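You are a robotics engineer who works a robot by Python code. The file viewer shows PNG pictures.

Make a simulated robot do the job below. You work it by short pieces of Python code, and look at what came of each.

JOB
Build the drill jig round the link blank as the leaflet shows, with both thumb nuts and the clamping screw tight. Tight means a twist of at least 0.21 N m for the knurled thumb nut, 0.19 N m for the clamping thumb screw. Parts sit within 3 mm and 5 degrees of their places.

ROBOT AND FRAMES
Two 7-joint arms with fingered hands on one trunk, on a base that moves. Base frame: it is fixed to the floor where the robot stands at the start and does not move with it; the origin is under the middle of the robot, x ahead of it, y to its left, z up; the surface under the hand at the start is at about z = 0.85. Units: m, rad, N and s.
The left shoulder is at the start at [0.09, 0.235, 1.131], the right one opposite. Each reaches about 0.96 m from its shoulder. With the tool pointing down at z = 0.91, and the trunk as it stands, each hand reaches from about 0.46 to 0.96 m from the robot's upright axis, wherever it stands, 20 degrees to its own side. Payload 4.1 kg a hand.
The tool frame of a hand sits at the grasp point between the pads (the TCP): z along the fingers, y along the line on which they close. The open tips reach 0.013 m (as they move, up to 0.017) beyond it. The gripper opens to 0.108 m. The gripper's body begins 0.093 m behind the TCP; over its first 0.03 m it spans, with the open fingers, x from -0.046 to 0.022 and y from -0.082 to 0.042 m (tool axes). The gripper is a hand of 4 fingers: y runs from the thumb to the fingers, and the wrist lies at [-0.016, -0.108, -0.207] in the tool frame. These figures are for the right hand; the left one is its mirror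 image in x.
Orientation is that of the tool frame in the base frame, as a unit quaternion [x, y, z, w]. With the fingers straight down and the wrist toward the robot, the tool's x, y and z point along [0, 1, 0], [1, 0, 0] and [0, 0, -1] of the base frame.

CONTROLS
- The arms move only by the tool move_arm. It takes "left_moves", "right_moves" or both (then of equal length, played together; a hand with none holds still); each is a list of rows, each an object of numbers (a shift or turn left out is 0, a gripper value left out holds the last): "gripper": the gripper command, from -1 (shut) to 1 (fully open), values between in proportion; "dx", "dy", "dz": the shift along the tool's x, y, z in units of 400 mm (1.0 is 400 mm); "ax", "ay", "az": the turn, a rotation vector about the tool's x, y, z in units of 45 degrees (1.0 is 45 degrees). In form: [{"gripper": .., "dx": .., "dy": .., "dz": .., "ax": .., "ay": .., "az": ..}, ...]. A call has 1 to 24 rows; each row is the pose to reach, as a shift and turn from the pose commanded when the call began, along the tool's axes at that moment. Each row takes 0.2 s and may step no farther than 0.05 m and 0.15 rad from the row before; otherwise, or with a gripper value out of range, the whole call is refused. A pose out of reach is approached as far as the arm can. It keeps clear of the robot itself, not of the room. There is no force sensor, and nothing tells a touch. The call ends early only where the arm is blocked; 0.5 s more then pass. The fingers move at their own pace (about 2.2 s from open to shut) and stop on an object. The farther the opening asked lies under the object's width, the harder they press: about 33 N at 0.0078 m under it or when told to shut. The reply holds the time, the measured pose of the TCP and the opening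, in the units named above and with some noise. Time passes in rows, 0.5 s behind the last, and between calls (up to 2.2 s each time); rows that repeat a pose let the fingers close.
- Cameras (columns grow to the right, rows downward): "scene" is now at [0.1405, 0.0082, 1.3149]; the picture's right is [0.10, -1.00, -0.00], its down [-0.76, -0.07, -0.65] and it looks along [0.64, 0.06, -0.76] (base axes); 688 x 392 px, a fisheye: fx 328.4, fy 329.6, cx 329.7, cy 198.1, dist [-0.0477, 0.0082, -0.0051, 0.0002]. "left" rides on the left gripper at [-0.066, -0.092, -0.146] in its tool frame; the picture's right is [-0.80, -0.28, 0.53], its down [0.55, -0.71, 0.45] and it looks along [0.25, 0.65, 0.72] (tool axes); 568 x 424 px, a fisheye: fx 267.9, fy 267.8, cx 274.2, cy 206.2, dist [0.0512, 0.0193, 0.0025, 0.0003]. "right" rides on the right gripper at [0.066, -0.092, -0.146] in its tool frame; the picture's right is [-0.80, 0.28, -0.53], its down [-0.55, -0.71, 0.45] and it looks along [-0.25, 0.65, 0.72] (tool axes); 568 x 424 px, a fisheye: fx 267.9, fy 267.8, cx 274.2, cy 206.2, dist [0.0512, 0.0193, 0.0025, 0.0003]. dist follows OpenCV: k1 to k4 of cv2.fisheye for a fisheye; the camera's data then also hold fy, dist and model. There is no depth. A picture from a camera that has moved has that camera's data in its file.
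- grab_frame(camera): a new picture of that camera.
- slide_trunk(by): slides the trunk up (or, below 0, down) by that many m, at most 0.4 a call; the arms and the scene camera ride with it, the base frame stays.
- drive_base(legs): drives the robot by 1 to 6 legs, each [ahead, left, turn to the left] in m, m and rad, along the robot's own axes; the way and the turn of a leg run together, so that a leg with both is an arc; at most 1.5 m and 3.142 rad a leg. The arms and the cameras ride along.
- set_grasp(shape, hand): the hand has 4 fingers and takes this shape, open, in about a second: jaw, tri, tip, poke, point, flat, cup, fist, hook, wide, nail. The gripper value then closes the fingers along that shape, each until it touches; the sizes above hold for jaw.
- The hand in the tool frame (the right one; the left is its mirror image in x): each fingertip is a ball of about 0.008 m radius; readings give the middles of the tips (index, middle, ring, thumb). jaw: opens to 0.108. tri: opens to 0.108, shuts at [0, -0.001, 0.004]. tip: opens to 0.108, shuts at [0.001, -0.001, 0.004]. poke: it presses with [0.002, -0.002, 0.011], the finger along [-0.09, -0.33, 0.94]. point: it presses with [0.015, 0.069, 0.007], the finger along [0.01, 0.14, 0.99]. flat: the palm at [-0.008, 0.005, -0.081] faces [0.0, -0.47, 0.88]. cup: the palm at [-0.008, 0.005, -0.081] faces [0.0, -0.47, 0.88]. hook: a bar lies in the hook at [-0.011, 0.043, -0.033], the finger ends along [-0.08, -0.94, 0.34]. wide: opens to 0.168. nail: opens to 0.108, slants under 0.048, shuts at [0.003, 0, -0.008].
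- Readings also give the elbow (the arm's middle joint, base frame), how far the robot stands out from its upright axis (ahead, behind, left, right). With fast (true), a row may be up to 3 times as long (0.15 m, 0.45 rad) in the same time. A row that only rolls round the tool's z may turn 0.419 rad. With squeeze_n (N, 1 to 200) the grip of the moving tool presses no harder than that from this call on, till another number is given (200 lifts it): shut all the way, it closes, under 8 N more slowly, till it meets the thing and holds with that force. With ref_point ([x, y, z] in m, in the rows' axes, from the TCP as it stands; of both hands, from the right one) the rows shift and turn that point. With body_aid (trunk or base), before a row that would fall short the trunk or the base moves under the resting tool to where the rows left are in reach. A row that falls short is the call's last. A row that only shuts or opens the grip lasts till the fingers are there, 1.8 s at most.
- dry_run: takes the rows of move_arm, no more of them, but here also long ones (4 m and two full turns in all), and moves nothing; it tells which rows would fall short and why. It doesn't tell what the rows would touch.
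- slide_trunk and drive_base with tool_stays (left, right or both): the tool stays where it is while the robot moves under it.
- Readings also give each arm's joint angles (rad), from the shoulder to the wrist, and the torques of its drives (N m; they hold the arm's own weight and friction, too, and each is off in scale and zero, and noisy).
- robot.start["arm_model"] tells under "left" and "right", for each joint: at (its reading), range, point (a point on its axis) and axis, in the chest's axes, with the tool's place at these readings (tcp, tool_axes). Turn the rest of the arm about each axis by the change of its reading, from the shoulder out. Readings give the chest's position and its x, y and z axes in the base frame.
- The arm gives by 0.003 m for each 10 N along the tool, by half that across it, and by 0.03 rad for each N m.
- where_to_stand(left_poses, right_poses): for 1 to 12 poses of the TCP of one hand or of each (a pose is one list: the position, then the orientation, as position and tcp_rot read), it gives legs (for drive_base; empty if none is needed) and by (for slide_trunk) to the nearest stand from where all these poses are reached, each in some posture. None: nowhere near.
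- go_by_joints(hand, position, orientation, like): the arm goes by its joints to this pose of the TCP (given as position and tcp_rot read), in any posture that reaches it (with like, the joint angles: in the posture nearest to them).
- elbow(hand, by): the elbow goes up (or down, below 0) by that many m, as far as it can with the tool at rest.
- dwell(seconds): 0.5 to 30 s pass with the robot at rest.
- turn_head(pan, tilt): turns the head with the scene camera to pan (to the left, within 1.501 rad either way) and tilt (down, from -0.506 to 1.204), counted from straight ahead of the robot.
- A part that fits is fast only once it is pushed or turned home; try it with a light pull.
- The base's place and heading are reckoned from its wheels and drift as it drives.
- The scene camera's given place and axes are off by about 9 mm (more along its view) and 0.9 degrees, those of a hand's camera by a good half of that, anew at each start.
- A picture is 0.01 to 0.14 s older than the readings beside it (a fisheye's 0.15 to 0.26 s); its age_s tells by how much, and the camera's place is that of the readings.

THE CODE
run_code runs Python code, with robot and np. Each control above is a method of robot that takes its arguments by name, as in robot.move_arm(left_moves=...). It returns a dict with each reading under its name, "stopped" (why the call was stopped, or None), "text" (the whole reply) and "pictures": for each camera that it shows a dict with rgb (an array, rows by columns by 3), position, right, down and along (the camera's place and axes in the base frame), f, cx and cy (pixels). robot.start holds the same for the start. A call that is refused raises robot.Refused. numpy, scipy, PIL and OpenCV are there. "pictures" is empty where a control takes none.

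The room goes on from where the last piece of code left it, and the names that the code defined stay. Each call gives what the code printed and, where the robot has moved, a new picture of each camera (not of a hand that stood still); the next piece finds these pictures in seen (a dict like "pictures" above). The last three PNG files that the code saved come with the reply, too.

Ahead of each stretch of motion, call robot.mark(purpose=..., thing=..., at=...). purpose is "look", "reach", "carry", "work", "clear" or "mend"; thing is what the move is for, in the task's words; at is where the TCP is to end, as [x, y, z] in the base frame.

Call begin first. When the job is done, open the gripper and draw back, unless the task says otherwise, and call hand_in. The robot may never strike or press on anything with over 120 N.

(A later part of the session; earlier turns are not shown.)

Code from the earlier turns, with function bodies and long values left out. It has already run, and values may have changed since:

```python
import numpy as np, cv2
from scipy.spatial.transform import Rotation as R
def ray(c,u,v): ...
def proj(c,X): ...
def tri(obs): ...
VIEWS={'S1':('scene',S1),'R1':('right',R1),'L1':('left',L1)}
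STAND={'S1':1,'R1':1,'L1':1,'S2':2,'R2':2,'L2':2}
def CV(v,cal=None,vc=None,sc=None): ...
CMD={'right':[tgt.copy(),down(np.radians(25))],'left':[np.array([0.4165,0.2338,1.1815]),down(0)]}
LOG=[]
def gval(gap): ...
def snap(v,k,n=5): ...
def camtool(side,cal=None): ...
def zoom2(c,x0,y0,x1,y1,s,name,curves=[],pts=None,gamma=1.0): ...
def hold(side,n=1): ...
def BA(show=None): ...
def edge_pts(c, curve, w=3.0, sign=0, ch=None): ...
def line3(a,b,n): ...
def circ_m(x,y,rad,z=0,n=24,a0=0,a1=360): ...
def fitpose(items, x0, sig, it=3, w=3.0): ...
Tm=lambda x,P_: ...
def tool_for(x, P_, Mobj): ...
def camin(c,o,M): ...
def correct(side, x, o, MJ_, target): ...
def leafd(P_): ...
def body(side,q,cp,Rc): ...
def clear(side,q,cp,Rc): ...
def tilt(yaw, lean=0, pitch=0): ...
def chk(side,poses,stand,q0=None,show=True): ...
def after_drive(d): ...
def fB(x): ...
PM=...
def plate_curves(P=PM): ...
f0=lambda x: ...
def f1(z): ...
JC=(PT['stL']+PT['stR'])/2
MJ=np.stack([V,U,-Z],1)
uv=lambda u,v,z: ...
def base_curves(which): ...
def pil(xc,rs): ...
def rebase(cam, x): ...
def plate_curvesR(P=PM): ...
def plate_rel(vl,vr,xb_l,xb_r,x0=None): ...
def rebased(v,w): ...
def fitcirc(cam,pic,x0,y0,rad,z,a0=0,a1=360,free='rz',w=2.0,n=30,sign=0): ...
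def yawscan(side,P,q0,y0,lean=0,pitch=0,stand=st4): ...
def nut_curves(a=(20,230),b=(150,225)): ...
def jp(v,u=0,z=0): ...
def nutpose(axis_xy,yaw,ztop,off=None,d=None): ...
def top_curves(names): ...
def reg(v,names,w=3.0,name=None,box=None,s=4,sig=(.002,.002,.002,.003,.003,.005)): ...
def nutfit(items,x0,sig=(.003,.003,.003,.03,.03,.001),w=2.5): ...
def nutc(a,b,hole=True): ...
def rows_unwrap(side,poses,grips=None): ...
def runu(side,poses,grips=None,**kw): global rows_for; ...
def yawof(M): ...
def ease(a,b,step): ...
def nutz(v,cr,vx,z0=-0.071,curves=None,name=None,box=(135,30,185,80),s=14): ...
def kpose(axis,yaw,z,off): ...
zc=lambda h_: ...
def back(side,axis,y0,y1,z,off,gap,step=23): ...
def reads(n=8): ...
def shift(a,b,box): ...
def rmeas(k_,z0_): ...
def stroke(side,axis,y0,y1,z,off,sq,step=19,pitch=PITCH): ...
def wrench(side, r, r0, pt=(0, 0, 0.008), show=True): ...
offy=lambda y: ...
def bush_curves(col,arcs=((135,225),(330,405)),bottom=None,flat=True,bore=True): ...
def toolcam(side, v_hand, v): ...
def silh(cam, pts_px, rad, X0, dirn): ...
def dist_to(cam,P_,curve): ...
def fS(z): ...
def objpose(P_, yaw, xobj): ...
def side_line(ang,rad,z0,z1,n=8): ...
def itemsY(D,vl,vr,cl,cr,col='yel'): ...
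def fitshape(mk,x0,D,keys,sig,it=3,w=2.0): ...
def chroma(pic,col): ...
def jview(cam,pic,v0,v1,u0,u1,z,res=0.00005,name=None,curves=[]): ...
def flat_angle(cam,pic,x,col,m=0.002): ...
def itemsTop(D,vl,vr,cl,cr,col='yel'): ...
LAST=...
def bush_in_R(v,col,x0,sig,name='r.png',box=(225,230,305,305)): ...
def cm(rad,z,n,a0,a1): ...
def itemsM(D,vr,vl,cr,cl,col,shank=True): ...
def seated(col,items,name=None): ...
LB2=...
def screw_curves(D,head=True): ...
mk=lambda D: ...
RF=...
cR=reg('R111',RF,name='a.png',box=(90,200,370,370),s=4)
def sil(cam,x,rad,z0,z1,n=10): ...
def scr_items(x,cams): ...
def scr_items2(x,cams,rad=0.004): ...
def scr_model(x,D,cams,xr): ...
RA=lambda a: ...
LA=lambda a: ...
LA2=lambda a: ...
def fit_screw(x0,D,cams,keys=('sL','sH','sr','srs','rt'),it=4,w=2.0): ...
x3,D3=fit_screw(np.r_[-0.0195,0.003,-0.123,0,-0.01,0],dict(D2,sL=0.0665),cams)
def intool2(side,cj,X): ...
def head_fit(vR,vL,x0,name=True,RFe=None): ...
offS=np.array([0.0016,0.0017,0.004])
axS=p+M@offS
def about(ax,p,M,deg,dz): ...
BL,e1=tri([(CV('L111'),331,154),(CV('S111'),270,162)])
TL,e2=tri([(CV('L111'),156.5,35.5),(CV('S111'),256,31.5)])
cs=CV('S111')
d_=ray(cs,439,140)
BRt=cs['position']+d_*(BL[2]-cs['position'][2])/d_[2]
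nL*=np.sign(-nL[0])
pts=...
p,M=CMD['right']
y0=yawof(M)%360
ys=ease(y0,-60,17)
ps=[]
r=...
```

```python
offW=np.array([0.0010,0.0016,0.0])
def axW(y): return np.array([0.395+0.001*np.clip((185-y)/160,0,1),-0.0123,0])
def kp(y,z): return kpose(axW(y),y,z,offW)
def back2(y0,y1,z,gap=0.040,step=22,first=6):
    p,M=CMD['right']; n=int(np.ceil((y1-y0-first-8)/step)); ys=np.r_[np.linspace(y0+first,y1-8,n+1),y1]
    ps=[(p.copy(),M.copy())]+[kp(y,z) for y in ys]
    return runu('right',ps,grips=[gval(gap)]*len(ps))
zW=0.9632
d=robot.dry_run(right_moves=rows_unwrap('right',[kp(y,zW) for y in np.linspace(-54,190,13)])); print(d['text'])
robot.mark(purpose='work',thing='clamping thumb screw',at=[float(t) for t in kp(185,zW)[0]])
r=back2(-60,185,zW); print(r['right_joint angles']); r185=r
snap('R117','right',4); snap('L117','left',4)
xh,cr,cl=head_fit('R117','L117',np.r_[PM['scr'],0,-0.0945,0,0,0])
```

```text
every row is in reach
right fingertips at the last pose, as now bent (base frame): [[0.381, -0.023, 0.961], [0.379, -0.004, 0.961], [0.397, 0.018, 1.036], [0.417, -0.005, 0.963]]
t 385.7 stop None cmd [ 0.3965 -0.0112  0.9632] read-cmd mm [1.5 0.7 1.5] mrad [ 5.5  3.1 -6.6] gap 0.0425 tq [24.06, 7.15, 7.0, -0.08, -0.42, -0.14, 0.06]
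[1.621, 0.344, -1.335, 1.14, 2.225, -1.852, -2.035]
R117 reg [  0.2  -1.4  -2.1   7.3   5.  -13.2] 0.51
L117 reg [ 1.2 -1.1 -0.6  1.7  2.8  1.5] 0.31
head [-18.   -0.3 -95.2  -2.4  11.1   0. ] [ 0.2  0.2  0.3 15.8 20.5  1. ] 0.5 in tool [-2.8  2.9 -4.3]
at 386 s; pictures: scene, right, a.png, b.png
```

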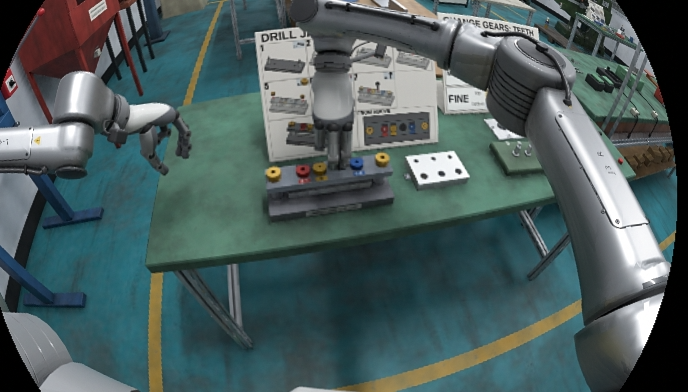

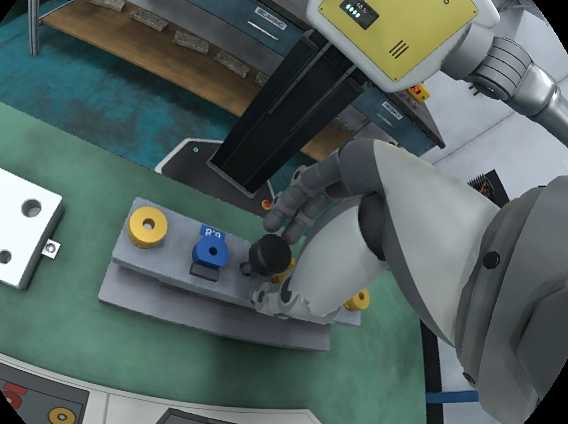

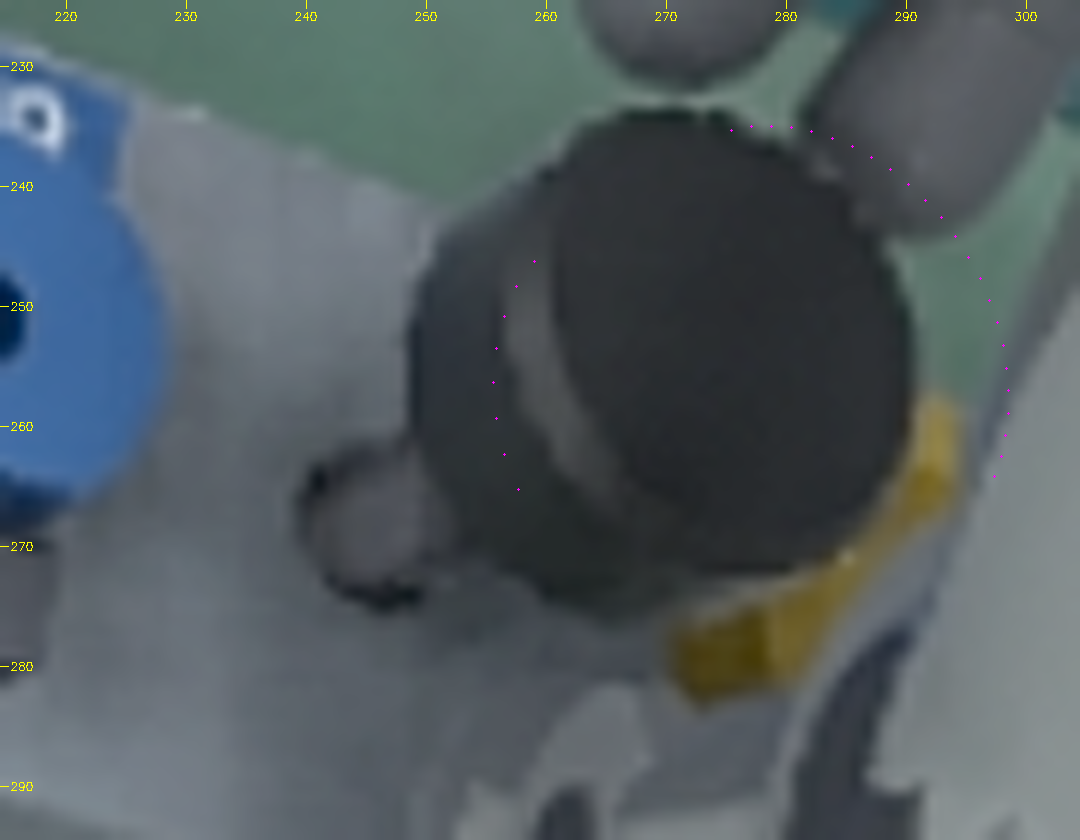

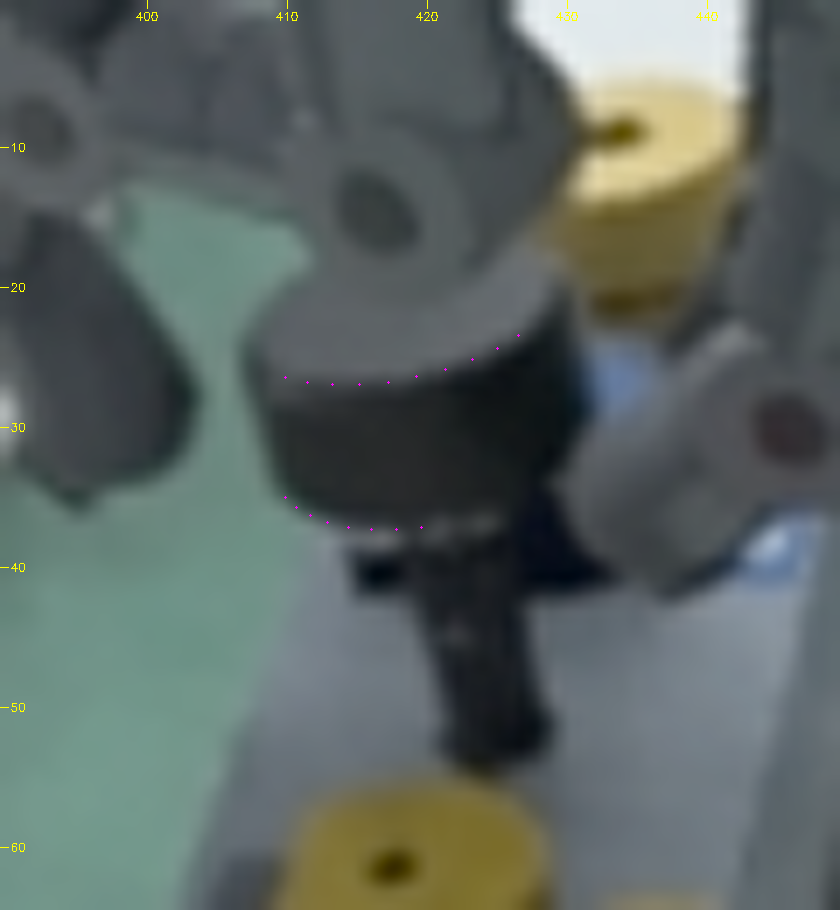

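```python
def regx(v,names,n=25,seed=0,name=None,box=None,s=4):
    cj=camin(CV(v),JC,MJ); cu=top_curves(names); rng=np.random.default_rng(seed); best=None
    sig=np.array((.003,.003,.003,.005,.005,.008))
    for i in range(n):
        d0=np.zeros(6) if i==0 else np.r_[rng.normal(0,0.002,3),0,0,0]
        c0=rebase(cj,d0)
        xx,sd,rms=fitpose([(c0,VIEWS[v][1],cu)],np.zeros(6),sig,w=3.0,it=3); c1=rebase(c0,xx)
        sc=0
        for c_ in cu:
            uv=proj(c1,c_); q,nn,m,ok=edge_pts(VIEWS[v][1],uv,1.5); e=np.abs(((uv-q)*nn).sum(1)); sc+=np.sum((ok&(m>2))*np.exp(-(e/0.5)**2))
        if best is None or sc>best[0]: best=(sc,c1,rms,d0+xx)
        if i>=5 and best[2]<0.36 and best[0]>0.62*sum(len(c_) for c_ in cu): break
    print(v,'regx',np.round(best[3]*1000,1),round(best[2],2),round(best[0]/sum(len(c_) for c_ in cu),2))
    if name: zoom2(VIEWS[v][1],*box,s,name,curves=[proj(best[1],c_) for c_ in cu])
    return best[1]
def headz(vL,z0,name=None):
    cl=reg(vL,LB2); s_,a=sil(cl,np.r_[PM['scr'],0,z0,0,0,0],0.004,0,1,2)
    cu=[circ_m(0,0,D3['sr'],D3['sH'],10,a-30,a+75),circ_m(0,0,D3['sr'],0,12,*LA2(a))]
    x,sd,rms=fitpose([(cl,VIEWS[vL][1],cu)],np.r_[PM['scr'],0,z0,0,0,0],np.array([.00001,.001,.005,.001,.001,.001]),w=2.5,it=4)
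    print(vL,'top',np.round(x[:3]*1000,2),round(rms,2))
    if name: zoom2(VIEWS[vL][1],390,0,450,65,14,name,curves=[proj(cl,Tm(x,c_)) for c_ in cu],gamma=0.7)
    return x
for v in('L114','L115','L117'): xz=headz(v,-0.095)
cr=regx('R117',RF,name='a.png',box=(90,180,380,370))
print('in tool',np.round(intool2('right',cr,np.r_[PM['scr'],0,xz[2]])*1000,1))
zoom2(VIEWS['R117'][1],215,225,305,295,12,'b.png',curves=[proj(cr,circ_m(PM['scr'],0,0.0138,xz[2],40)),proj(cr,circ_m(PM['scr'],0,0.0138,xz[2]+0.0141,40))],gamma=0.7)
```

```text
L114 reg [ 2.9 -1.  -1.7  0.8  3.3  0. ] 0.29
L114 top [-19.11   0.48 -95.23] 0.42
L115 reg [ 2.  -0.5 -0.9  0.7  1.9  0.9] 0.28
L115 top [-19.11   0.35 -95.45] 0.3
L117 reg [ 1.2 -1.1 -0.6  1.7  2.8  1.5] 0.31
L117 top [-19.11  -0.03 -94.63] 0.16
R117 regx [ -4.7  -1.8  -0.8   6.5 -10.  -17.6] 0.39 0.67
in tool [ 1.7  1.9 -2.7]
at 386 s; pictures: a.png, b.png
```

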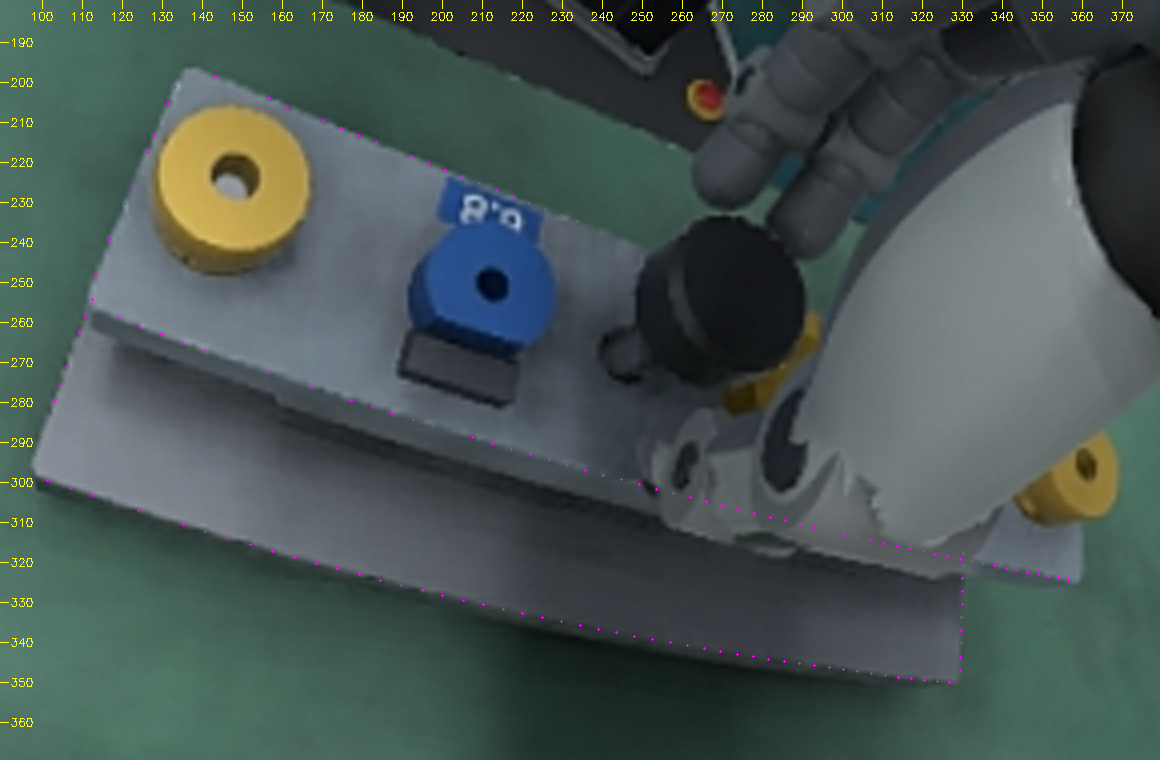

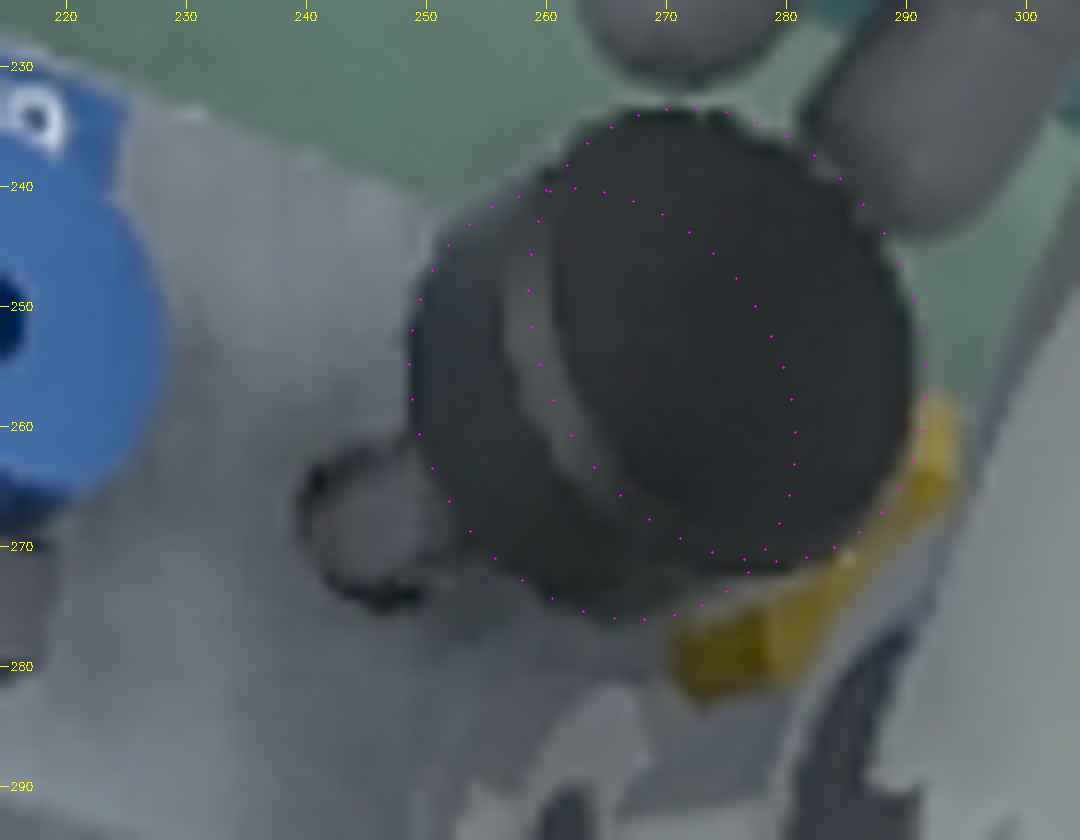

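```python
offW=np.array([0.0005,0.0015,0.0])
d=robot.dry_run(right_moves=rows_unwrap('right',[kp(y,zW) for y in (195,205,215,225)])); print(d['text'][:300])
def stroke2(y0,y1,z,gap=0.019,sq=14,step=19,pitch=0.00125):
    p,M=CMD['right']; ys=ease(y0,y1,step); ps=[(p.copy(),M.copy())]+[kp(y,z-pitch*(y0-y)/360) for y in ys]
    return runu('right',ps,grips=[gval(gap)]*len(ps),squeeze_n=sq)
NV=118; TOT=245; top=0.0946
def cycle(y0,y1,y2):
    global zW,NV,TOT,top
    robot.mark(purpose='work',thing='clamping thumb screw',at=[float(t) for t in kp(y1,zW)[0]])
    r=stroke2(y0,y1,zW); TOT+=y0-y1; zW-=0.00125*(y0-y1)/360; top-=0.00125*(y0-y1)/360
    if r['stopped'] or abs(r['right_joint torques'][6]-0.05)>0.15: print('CHECK'); return False
    robot.mark(purpose='work',thing='clamping thumb screw',at=[float(t) for t in kp(y2,zW)[0]])
    r=back2(y1,y2,zW,gap=0.038,first=8); print(r['right_joint angles'])
    snap('L%d'%NV,'left',4); x=headz('L%d'%NV,-top); print('total',TOT,'expected',round(top*1000,2)); NV+=1
    return not r['stopped']
ok=cycle(185,-60,190)
```

```text
every row is in reach
right fingertips at the last pose, as now bent (base frame): [[0.384, -0.036, 0.961], [0.371, -0.023, 0.961], [0.383, 0.014, 1.025], [0.415, 0.012, 0.963]]
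t 390.4 stop None cmd [ 0.3948 -0.0113  0.9623] read-cmd mm [0.7 0.1 0.4] mrad [ 4.4 -0.9 -1.6] gap 0.0216 tq [21.52, 6.71, 8.58, -2.21, -1.56, 0.2, 0.1]
t 395.0 stop None cmd [ 0.3964 -0.0115  0.9623] read-cmd mm [0.8 1.  1.3] mrad [ 5.1  6.1 -3.2] gap 0.0386 tq [24.45, 7.47, 7.37, -0.33, -0.36, -0.18, 0.09]
[1.623, 0.321, -1.342, 1.131, 2.199, -1.887, -2.108]
L118 reg [ 1.3 -1.  -0.7  2.4  4.   1.2] 0.33
L118 top [-19.11   0.04 -93.46] 0.35
total 490 expected 93.75
at 395 s; pictures: scene, right
```

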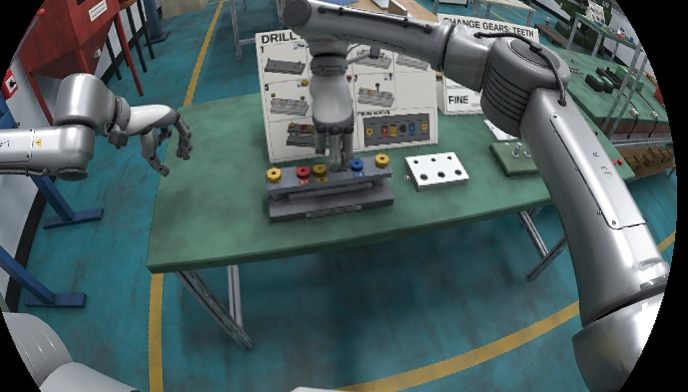

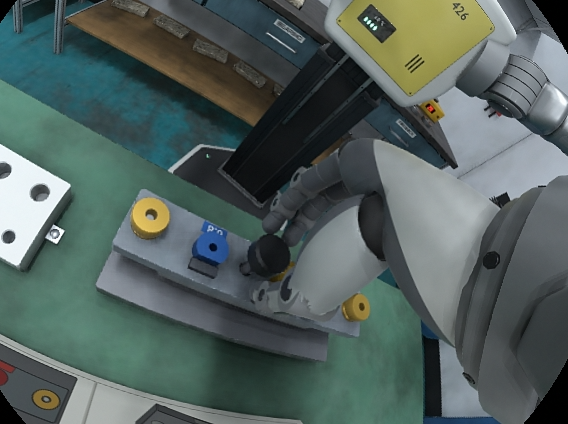

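```python
ok=cycle(190,-60,208)
if ok: ok=cycle(208,-60,208)
snap('R120','right',3); zoom2(VIEWS['R120'][1],200,190,340,330,7,'a.png',gamma=0.7)
```

```text
t 399.4 stop None cmd [ 0.3948 -0.0113  0.9615] read-cmd mm [-0.3  0.2  2.1] mrad [ 0.5 -1.9 -3.6] gap 0.0229 tq [21.24, 6.4, 8.24, -1.11, -1.5, -0.13, 0.06]
t 404.4 stop None cmd [ 0.3961 -0.0112  0.9615] read-cmd mm [2.3 1.2 1.5] mrad [ 5.8  5.8 -6.3] gap 0.0396 tq [22.32, 7.87, 7.22, -1.1, -0.48, -0.34, -0.02]
[1.721, 0.276, -1.501, 1.126, 2.218, -1.913, -2.416]
L119 reg [ 1.3 -0.5 -0.9  0.9  2.9  2.2] 0.36
L119 top [-19.11  -0.04 -92.49] 0.41
total 740 expected 92.88
t 407.9 stop None cmd [ 0.3948 -0.0113  0.9606] read-cmd mm [ 0.8 -2.1  1.6] mrad [   7.8   -2.6 1742.6] gap 0.0237 tq [17.9, 10.93, 0.51, -3.77, -0.37, 1.06, 0.13]
t 411.9 stop None cmd [ 0.3961 -0.0112  0.9606] read-cmd mm [0.2 0.4 1.4] mrad [ -0.7  -9.2 865.6] gap 0.0386 tq [22.37, 8.1, 7.62, -0.65, -0.97, -0.45, 0.08]
[1.7, 0.291, -1.484, 1.461, 1.798, -2.007, -2.995]
L120 reg [ 2.6 -0.2 -0.9  5.   1.2  0.7] 0.42
L120 top [-19.11  -2.61 -92.3 ] 0.57
total 1008 expected 91.95
at 412 s; pictures: scene, right, a.png
```

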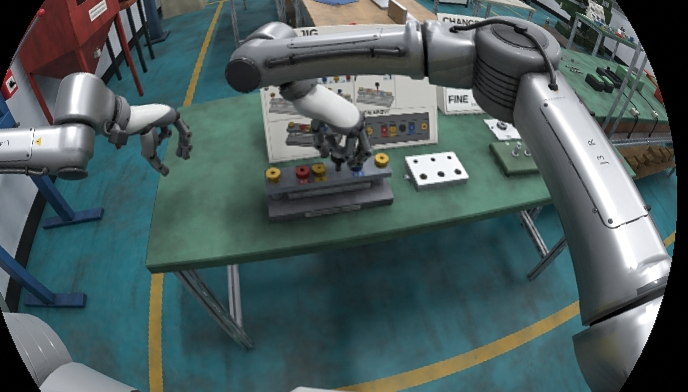

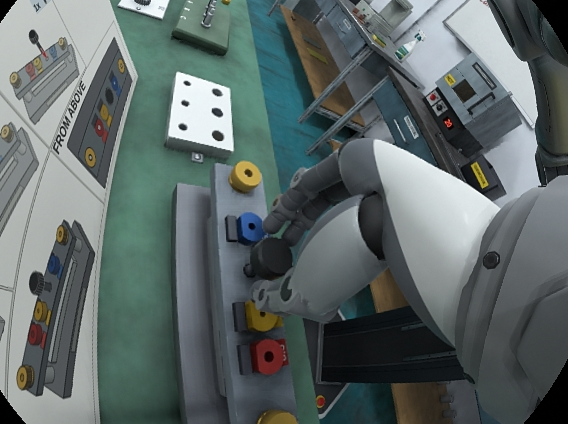

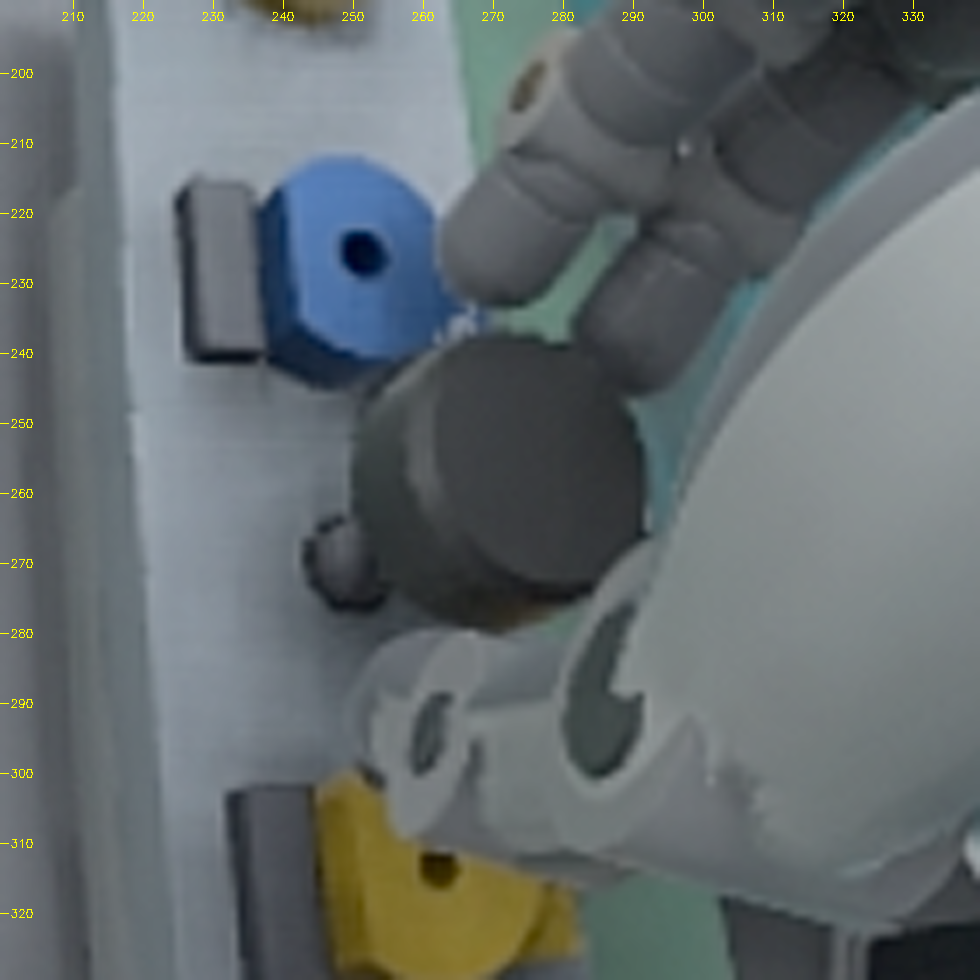

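```python
for e in LOG[-2:]:
    print(e['r']['text']); print('---')
```

```text
time_s: 407.9
left_position: [0.3255, 0.2868, 0.9945]
left_tcp_rot: [0.82, 0.573, 0.0, 0.0]
left_finger_gap: 0.0312
left_shape: tri
left_fingertips: [[-0.0086, 0.0236, 0.0048], [0.009, 0.024, 0.0038], [0.0275, -0.0076, -0.06], [0.002, -0.0239, 0.0033]]
left_joint angles: [1.904, 1.702, -2.196, 2.431, 0.913, -0.63, 1.052]
left_joint torques: [10.31, -0.58, 5.87, 0.93, -0.61, 0.68, -0.13]
left_elbow: [-0.021, 0.544, 1.3242]
right_position: [0.3956, -0.0134, 0.9622]
right_tcp_rot: [0.424, 0.906, 0.002, -0.003]
right_finger_gap: 0.0237
right_shape: tri
right_fingertips: [[0.0082, 0.0192, 0.004], [-0.0102, 0.018, 0.0041], [-0.0276, -0.0038, -0.0713], [-0.0006, -0.0194, 0.004]]
right_joint angles: [2.454, 0.22, -2.546, 1.988, 2.838, 0.276, 0.115]
right_joint torques: [17.9, 10.93, 0.51, -3.77, -0.37, 1.06, 0.13]
right_elbow: [0.1471, -0.1386, 1.4629]
right hand out of reach, approached as far as the arm can: row 12 (row 12: the arm would meet the robot's body; short by 0.001 m and 0.349 rad)
right joints allow a turn about the tool's z of: [0.0, -3.665]
trunk travel left (down, up): [-0.681, 0.259]
robot x, y, heading: [-0.1976, -0.0375, 0.005]
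stands out: [0.654, 0.289, 0.669, 0.308]
chest position: [-0.1935, -0.0377, 1.1737]
chest axes: [[1.0, 0.007, -0.0039], [-0.007, 1.0, -0.0017], [0.0038, 0.0017, 1.0]]
head pan, tilt: [0.096, 0.864]
---
time_s: 411.9
left_position: [0.3246, 0.2895, 0.9932]
left_tcp_rot: [0.82, 0.573, 0.0, 0.002]
left_finger_gap: 0.0312
left_shape: tri
left_fingertips: [[-0.0086, 0.0236, 0.0048], [0.009, 0.024, 0.0038], [0.0275, -0.0076, -0.06], [0.002, -0.0239, 0.0033]]
left_joint angles: [1.902, 1.703, -2.197, 2.431, 0.908, -0.628, 1.054]
left_joint torques: [11.61, -0.35, 6.01, 1.32, -0.67, 0.49, -0.02]
left_elbow: [-0.0238, 0.5484, 1.322]
right_position: [0.3963, -0.0108, 0.962]
right_tcp_rot: [0.994, -0.108, 0.004, -0.002]
right_finger_gap: 0.0386
right_shape: tri
right_fingertips: [[0.0094, 0.027, 0.0042], [-0.0087, 0.0265, 0.0037], [-0.0277, -0.0084, -0.0599], [-0.0022, -0.0269, 0.0021]]
right_joint angles: [1.7, 0.291, -1.484, 1.461, 1.798, -2.007, -2.995]
right_joint torques: [22.37, 8.1, 7.62, -0.65, -0.97, -0.45, 0.08]
right_elbow: [0.2745, -0.2208, 1.2393]
right hand out of reach, approached as far as the arm can: row 13 (row 13: joint 6, 7 at its end (1 is at the shoulder); short by 0.001 m and 0.367 rad)
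right joints allow a turn about the tool's z of: [3.665, 0.0]
trunk travel left (down, up): [-0.681, 0.259]
robot x, y, heading: [-0.1975, -0.0374, 0.005]
stands out: [0.699, 0.289, 0.67, 0.304]
chest position: [-0.1929, -0.0361, 1.1758]
chest axes: [[1.0, 0.007, -0.0039], [-0.007, 1.0, -0.0023], [0.0039, 0.0024, 1.0]]
head pan, tilt: [0.096, 0.864]
---
at 412 s; pictures: none, as the robot has not moved
```

```python
Mm=R.from_quat(LAST['right_tcp_rot']).as_matrix(); ym=yawof(Mm)%360; print(ym)
TOT=908; zW=0.9615-0.00125*168/360; top=0.0924
CMD['right']=list(kp(ym+0.2,zW)); print(CMD['right'][0],LAST['right_position'])
def dstroke(y0,y1,z,step=19,pitch=0.00125):
    ys=ease(y0,y1,step); ps=[kp(y,z-pitch*(y0-y)/360) for y in ys]
    d=robot.dry_run(right_moves=rows_unwrap('right',ps)); t=d['text'].split('\n')
    return t[0].startswith('every row'),t[0][:260],ys
for y1 in(-60,20,60): print(y1,dstroke(ym+0.2,y1,zW))
```

```text
257.59910131650713
[ 0.3948 -0.0107  0.9609] [0.3963, -0.0108, 0.962]
-60 (False, "right hand would fall short: row 13, 14, 15, 16, 17, 18 (row 13: the arm would meet the robot's body; short by 0.001 m and 0.262 rad; another posture of the arm reaches the last pose; with body_aid the robot looks for a place from which the rows are in reach)", array([248.4521, 229.758 , 211.0639, 192.3699, 173.6758, 154.9817, 136.2877, 117.5936,  98.8996,  80.2055,  61.5114,  42.8174,  24.1233,   5.4292, -13.2648,
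       -31.9589, -50.653 , -60.    ]))
20 (False, "right hand would fall short: row 13, 14 (row 13: the arm would meet the robot's body; short by 0.001 m and 0.192 rad; another posture of the arm reaches the last pose; with body_aid the robot looks for a place from which the rows are in reach)", array([248.653 , 230.3607, 212.0685, 193.7763, 175.484 , 157.1918, 138.8996, 120.6073, 102.3151,  84.0228,  65.7306,  47.4384,  29.1461,  20.    ]))
60 (True, 'every row is in reach', array([248.8082, 230.8265, 212.8448, 194.863 , 176.8813, 158.8996, 140.9178, 122.9361, 104.9543,  86.9726,  68.9909,  60.    ]))
at 412 s; pictures: scene
```

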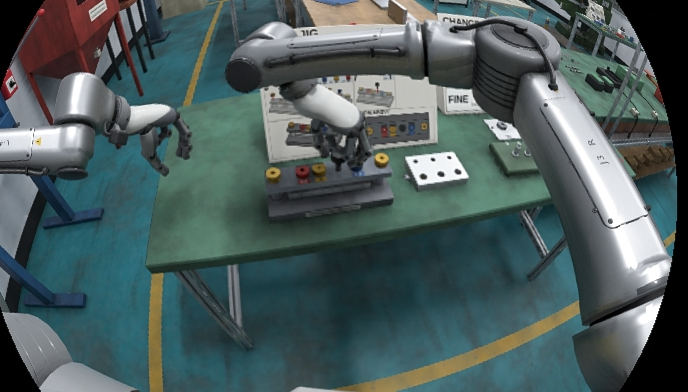

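```python
for e in LOG[-9:]: print(round(yawof(e['cmd'][1])),e['r']['right_elbow'],e['r']['right_joint angles'])
y0=ym+0.2
robot.mark(purpose='work',thing='clamping thumb screw',at=[float(t) for t in kp(170,zW)[0]])
r=stroke2(y0,170,zW); TOT+=y0-170; zW-=0.00125*(y0-170)/360; top-=0.00125*(y0-170)/360
print(r['right_joint angles'],r['right_elbow'],'short' in r['text'])
print(dstroke(170,-60,zW)[:2])
snap('R121','right',3); zoom2(VIEWS['R121'][1],200,190,340,330,7,'a.png',gamma=0.7)
```

```text
-175 [0.2776, -0.2292, 1.2148] [1.628, 0.297, -1.346, 1.042, 2.25, -1.913, -2.063]
-60 [0.2635, -0.234, 1.3008] [1.862, 0.374, -1.723, 1.812, 1.527, -1.738, 2.815]
-175 [0.2803, -0.247, 1.2154] [1.621, 0.344, -1.335, 1.14, 2.225, -1.852, -2.035]
-60 [0.2666, -0.246, 1.292] [1.822, 0.401, -1.67, 1.805, 1.522, -1.742, 2.777]
-170 [0.2775, -0.239, 1.2174] [1.623, 0.321, -1.342, 1.131, 2.199, -1.887, -2.108]
-60 [0.2691, -0.247, 1.283] [1.801, 0.4, -1.653, 1.805, 1.504, -1.765, 2.779]
-152 [0.2727, -0.2101, 1.2413] [1.721, 0.276, -1.501, 1.126, 2.218, -1.913, -2.416]
-60 [0.1471, -0.1386, 1.4629] [2.454, 0.22, -2.546, 1.988, 2.838, 0.276, 0.115]
-152 [0.2745, -0.2208, 1.2393] [1.7, 0.291, -1.484, 1.461, 1.798, -2.007, -2.995]
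t 414.4 stop None cmd [ 0.3967 -0.0121  0.9606] read-cmd mm [0.4 1.7 1.1] mrad [ 0.8 -7.2  0.4] gap 0.0239 tq [22.62, 9.83, 6.61, -0.67, -0.27, -0.95, 0.24]
[1.707, 0.408, -1.52, 1.18, 2.416, -1.625, -1.915] [0.2755, -0.2595, 1.2521] False
(True, 'every row is in reach')
at 414 s; pictures: scene, right, a.png
```

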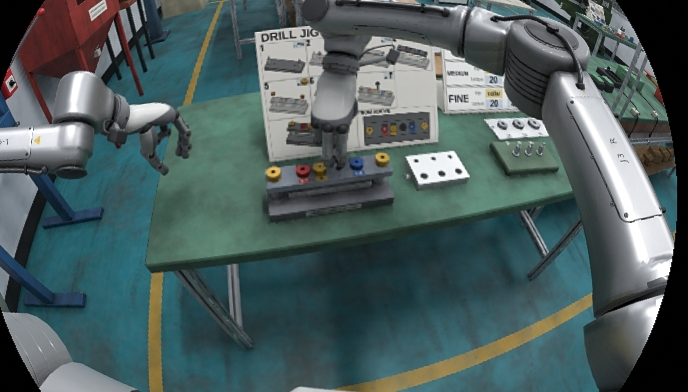

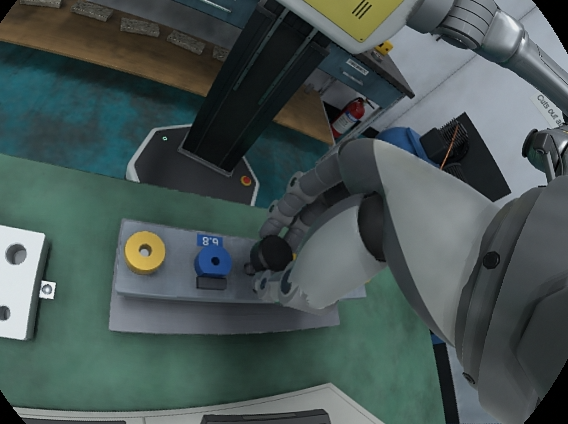

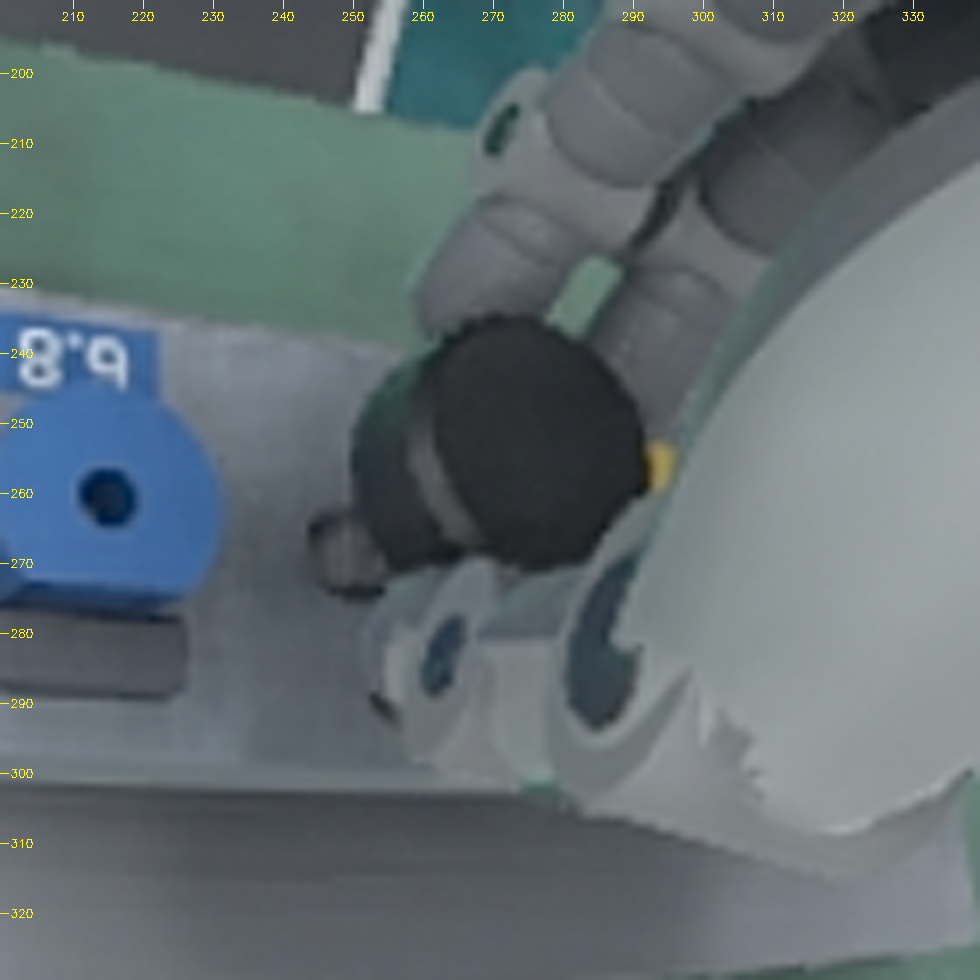

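```python
RF2=[('near',-0.115,-0.04),('far',-0.115,-0.02),('right',-0.02,0.02),('b','far',0,50),('b','right',14,24)]
cr=regx('R121',RF2,name='a.png',box=(90,180,380,370))
def toolin(cj):
    t=camtool('right'); A=np.stack([t['right'],t['down'],t['along']],1); B=np.stack([cj['right'],cj['down'],cj['along']],1); Q=B@A.T
    return JC+MJ@(cj['position']-Q@t['position']),MJ@Q
def cmp(v,cj):
    P_,Q=toolin(cj); p_,M_=VIEWS[v][1]['cmd']['right']; print(v,'true-cmd',np.round((P_-p_)*1000,1),np.round(R.from_matrix(Q@M_.T).as_rotvec()*1000,1))
cmp('R121',cr); cmp('R117',regx('R117',RF)); cmp('R111',cR)
snap('L121','left',4); xz=headz('L121',-top)
print('in tool',np.round(intool2('right',cr,np.r_[PM['scr'],0,-top])*1000,1))
print(LAST['right_fingertips'])
wrench('right',LAST,r185,pt=(0,0,0.006))
```

```text
R121 regx [-2.3 -1.5  9.   8.8 42.4 22.2] 0.5 0.64
R121 true-cmd [ 1.6  4.2 11.8] [-41.3 -26.5  21.4]
R117 regx [ -4.7  -1.8  -0.8   6.5 -10.  -17.6] 0.39 0.67
R117 true-cmd [3.7 1.3 1.1] [ 15.8   1.  -25.8]
R111 true-cmd [3.5 0.5 0.6] [ -2.9  -6.  -11.4]
L121 reg [ 2.4  0.3 -1.4  0.2  1.7 -0.1] 0.28
L121 top [-19.11   0.5  -91.46] 0.39
in tool [ 3.5 -0.5  8.1]
[[0.0101, 0.0186, 0.0039], [-0.0092, 0.0182, 0.0029], [-0.027, -0.0045, -0.0711], [-0.0011, -0.0201, 0.0034]]
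F tool [-3.6 -0.6  1. ] twist 0.06 +- 0.07
at 414 s; pictures: a.png
```

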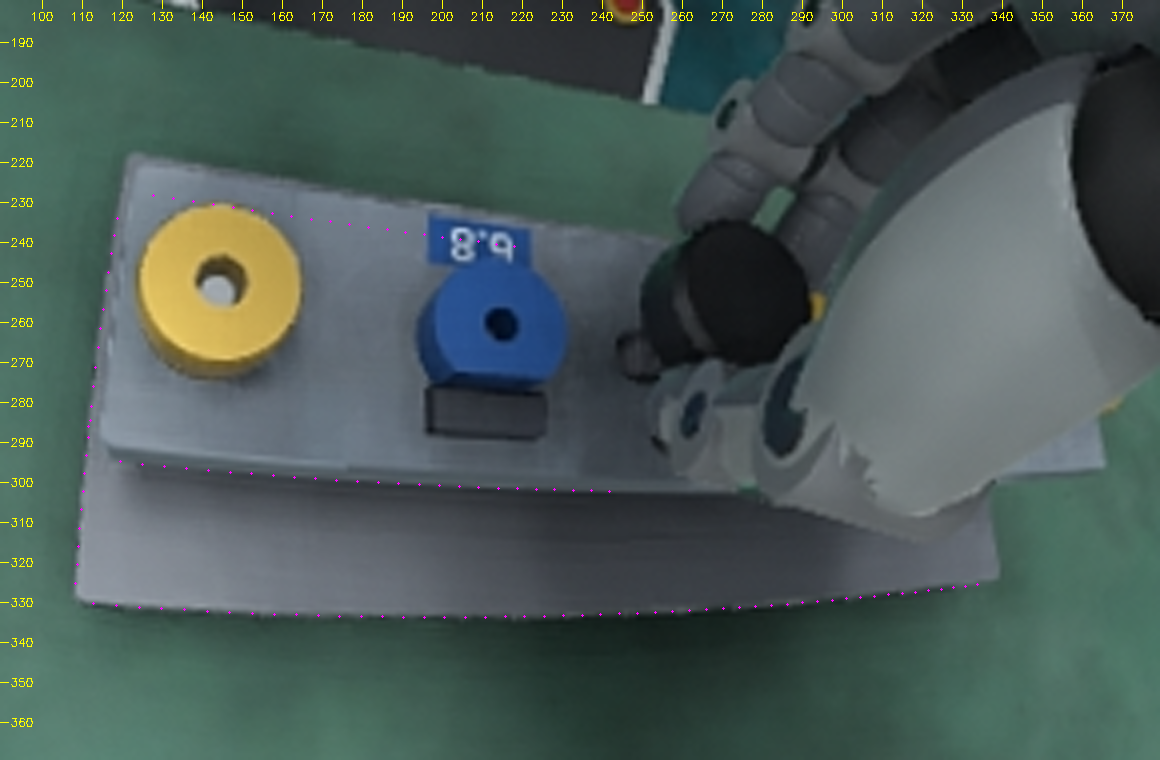

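```python
PT=0.0015; top=0.0914
def short(r): return bool(r['stopped']) or 'out of reach' in r['text']
def turn(y0,y1,z0,z1,step=19,gap=None,sq=None,pre=0):
    ys=ease(y0,y1,step); ps=hold('right',pre)+[kp(y,z0+(z1-z0)*(y0-y)/(y0-y1)) for y in ys]
    kw={} if sq is None else dict(squeeze_n=sq)
    r=runu('right',ps,grips=None if gap is None else [gval(gap)]*len(ps),**kw)
    if short(r): print('SHORT',r['text'])
    return r
z1=zW-PT*230/360-0.0004
robot.mark(purpose='work',thing='clamping thumb screw',at=[float(t) for t in kp(-60,z1)[0]])
r=turn(170,-60,zW,z1); zW=z1; TOT+=230; top-=PT*230/360; print(r['right_joint angles'],r['right_elbow'],r['right_fingertips'])
rEnd=[e['r'] for e in LOG if abs(yawof(e['cmd'][1])+60)<1 and e['side']=='right' and abs(e['r']['right_joint angles'][6]-2.78)<0.06][-3:]
for q in rEnd: wrench('right',r,q,pt=(0,0,0.006))
```

```text
t 418.2 stop None cmd [ 0.3948 -0.0113  0.9593] read-cmd mm [ 1.3 -0.   2.5] mrad [ 1.6 -5.8 -4.1] gap 0.0245 tq [19.83, 7.76, 7.61, -1.11, -1.33, -0.69, 0.15]
[1.815, 0.401, -1.67, 1.808, 1.511, -1.745, 2.784] [0.2678, -0.2475, 1.2908] [[0.0093, 0.018, 0.0043], [-0.0101, 0.0175, 0.0025], [-0.027, -0.0045, -0.0711], [-0.0011, -0.0201, 0.0034]]
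F tool [ 2.5 -2.5 -0. ] twist 0.12 +- 0.08
F tool [ 0.9 -2.4 -0.7] twist 0.13 +- 0.08
F tool [0. 0. 0.] twist 0.00 +- 0.08
at 418 s; pictures: scene, right
```

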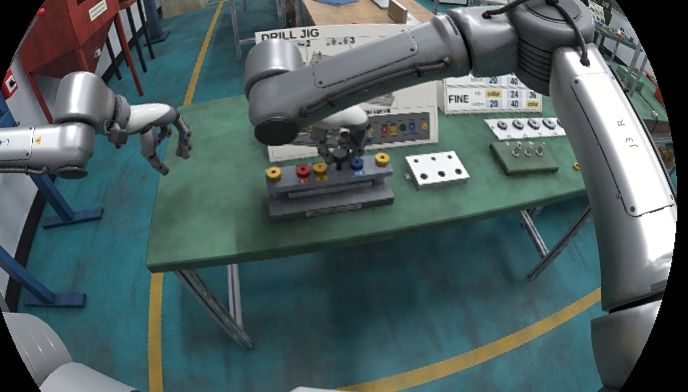

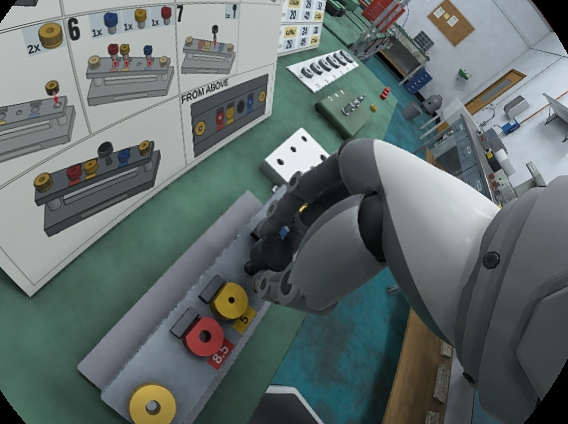

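```python
rL=r
robot.mark(purpose='work',thing='clamping thumb screw',at=[float(t) for t in kp(185,zW)[0]])
r=back2(-60,185,zW,gap=0.038,first=8); print(short(r),r['right_joint angles'],r['right_elbow']); rO=r
snap('L122','left',5); snap('R122','right',4); xz=headz('L122',-top,name='b.png'); print(TOT,top)
cr=regx('R122',RF,name='a.png',box=(90,180,380,370)); cmp('R122',cr)
print('in tool',np.round(intool2('right',cr,np.r_[PM['scr'],0,xz[2]])*1000,1))
print(dstroke(185,-60,zW)[:2])
```

```text
t 423.5 stop None cmd [ 0.3965 -0.0117  0.9593] read-cmd mm [ 0.9 -0.7  1.2] mrad [ 2.9 -2.7 -1. ] gap 0.0386 tq [24.38, 7.36, 7.58, -0.02, -0.38, -0.05, 0.09]
False [1.606, 0.346, -1.311, 1.155, 2.199, -1.861, -2.021] [0.2801, -0.2499, 1.2087]
L122 reg [ 3.  -1.3 -0.7 -0.1  1.3  1.6] 0.34
L122 top [-19.11   0.42 -90.3 ] 0.45
1225.7991013165072 0.09044166666666666
R122 regx [-1.  -1.9 -1.3  5.7 -4.6  2.4] 0.46 0.6
R122 true-cmd [ 3.2 -1.4  1.7] [ 8. -6. -1.]
in tool [-1.4  1.1 -1.6]
(True, 'every row is in reach')
at 424 s; pictures: scene, right, b.png, a.png
```

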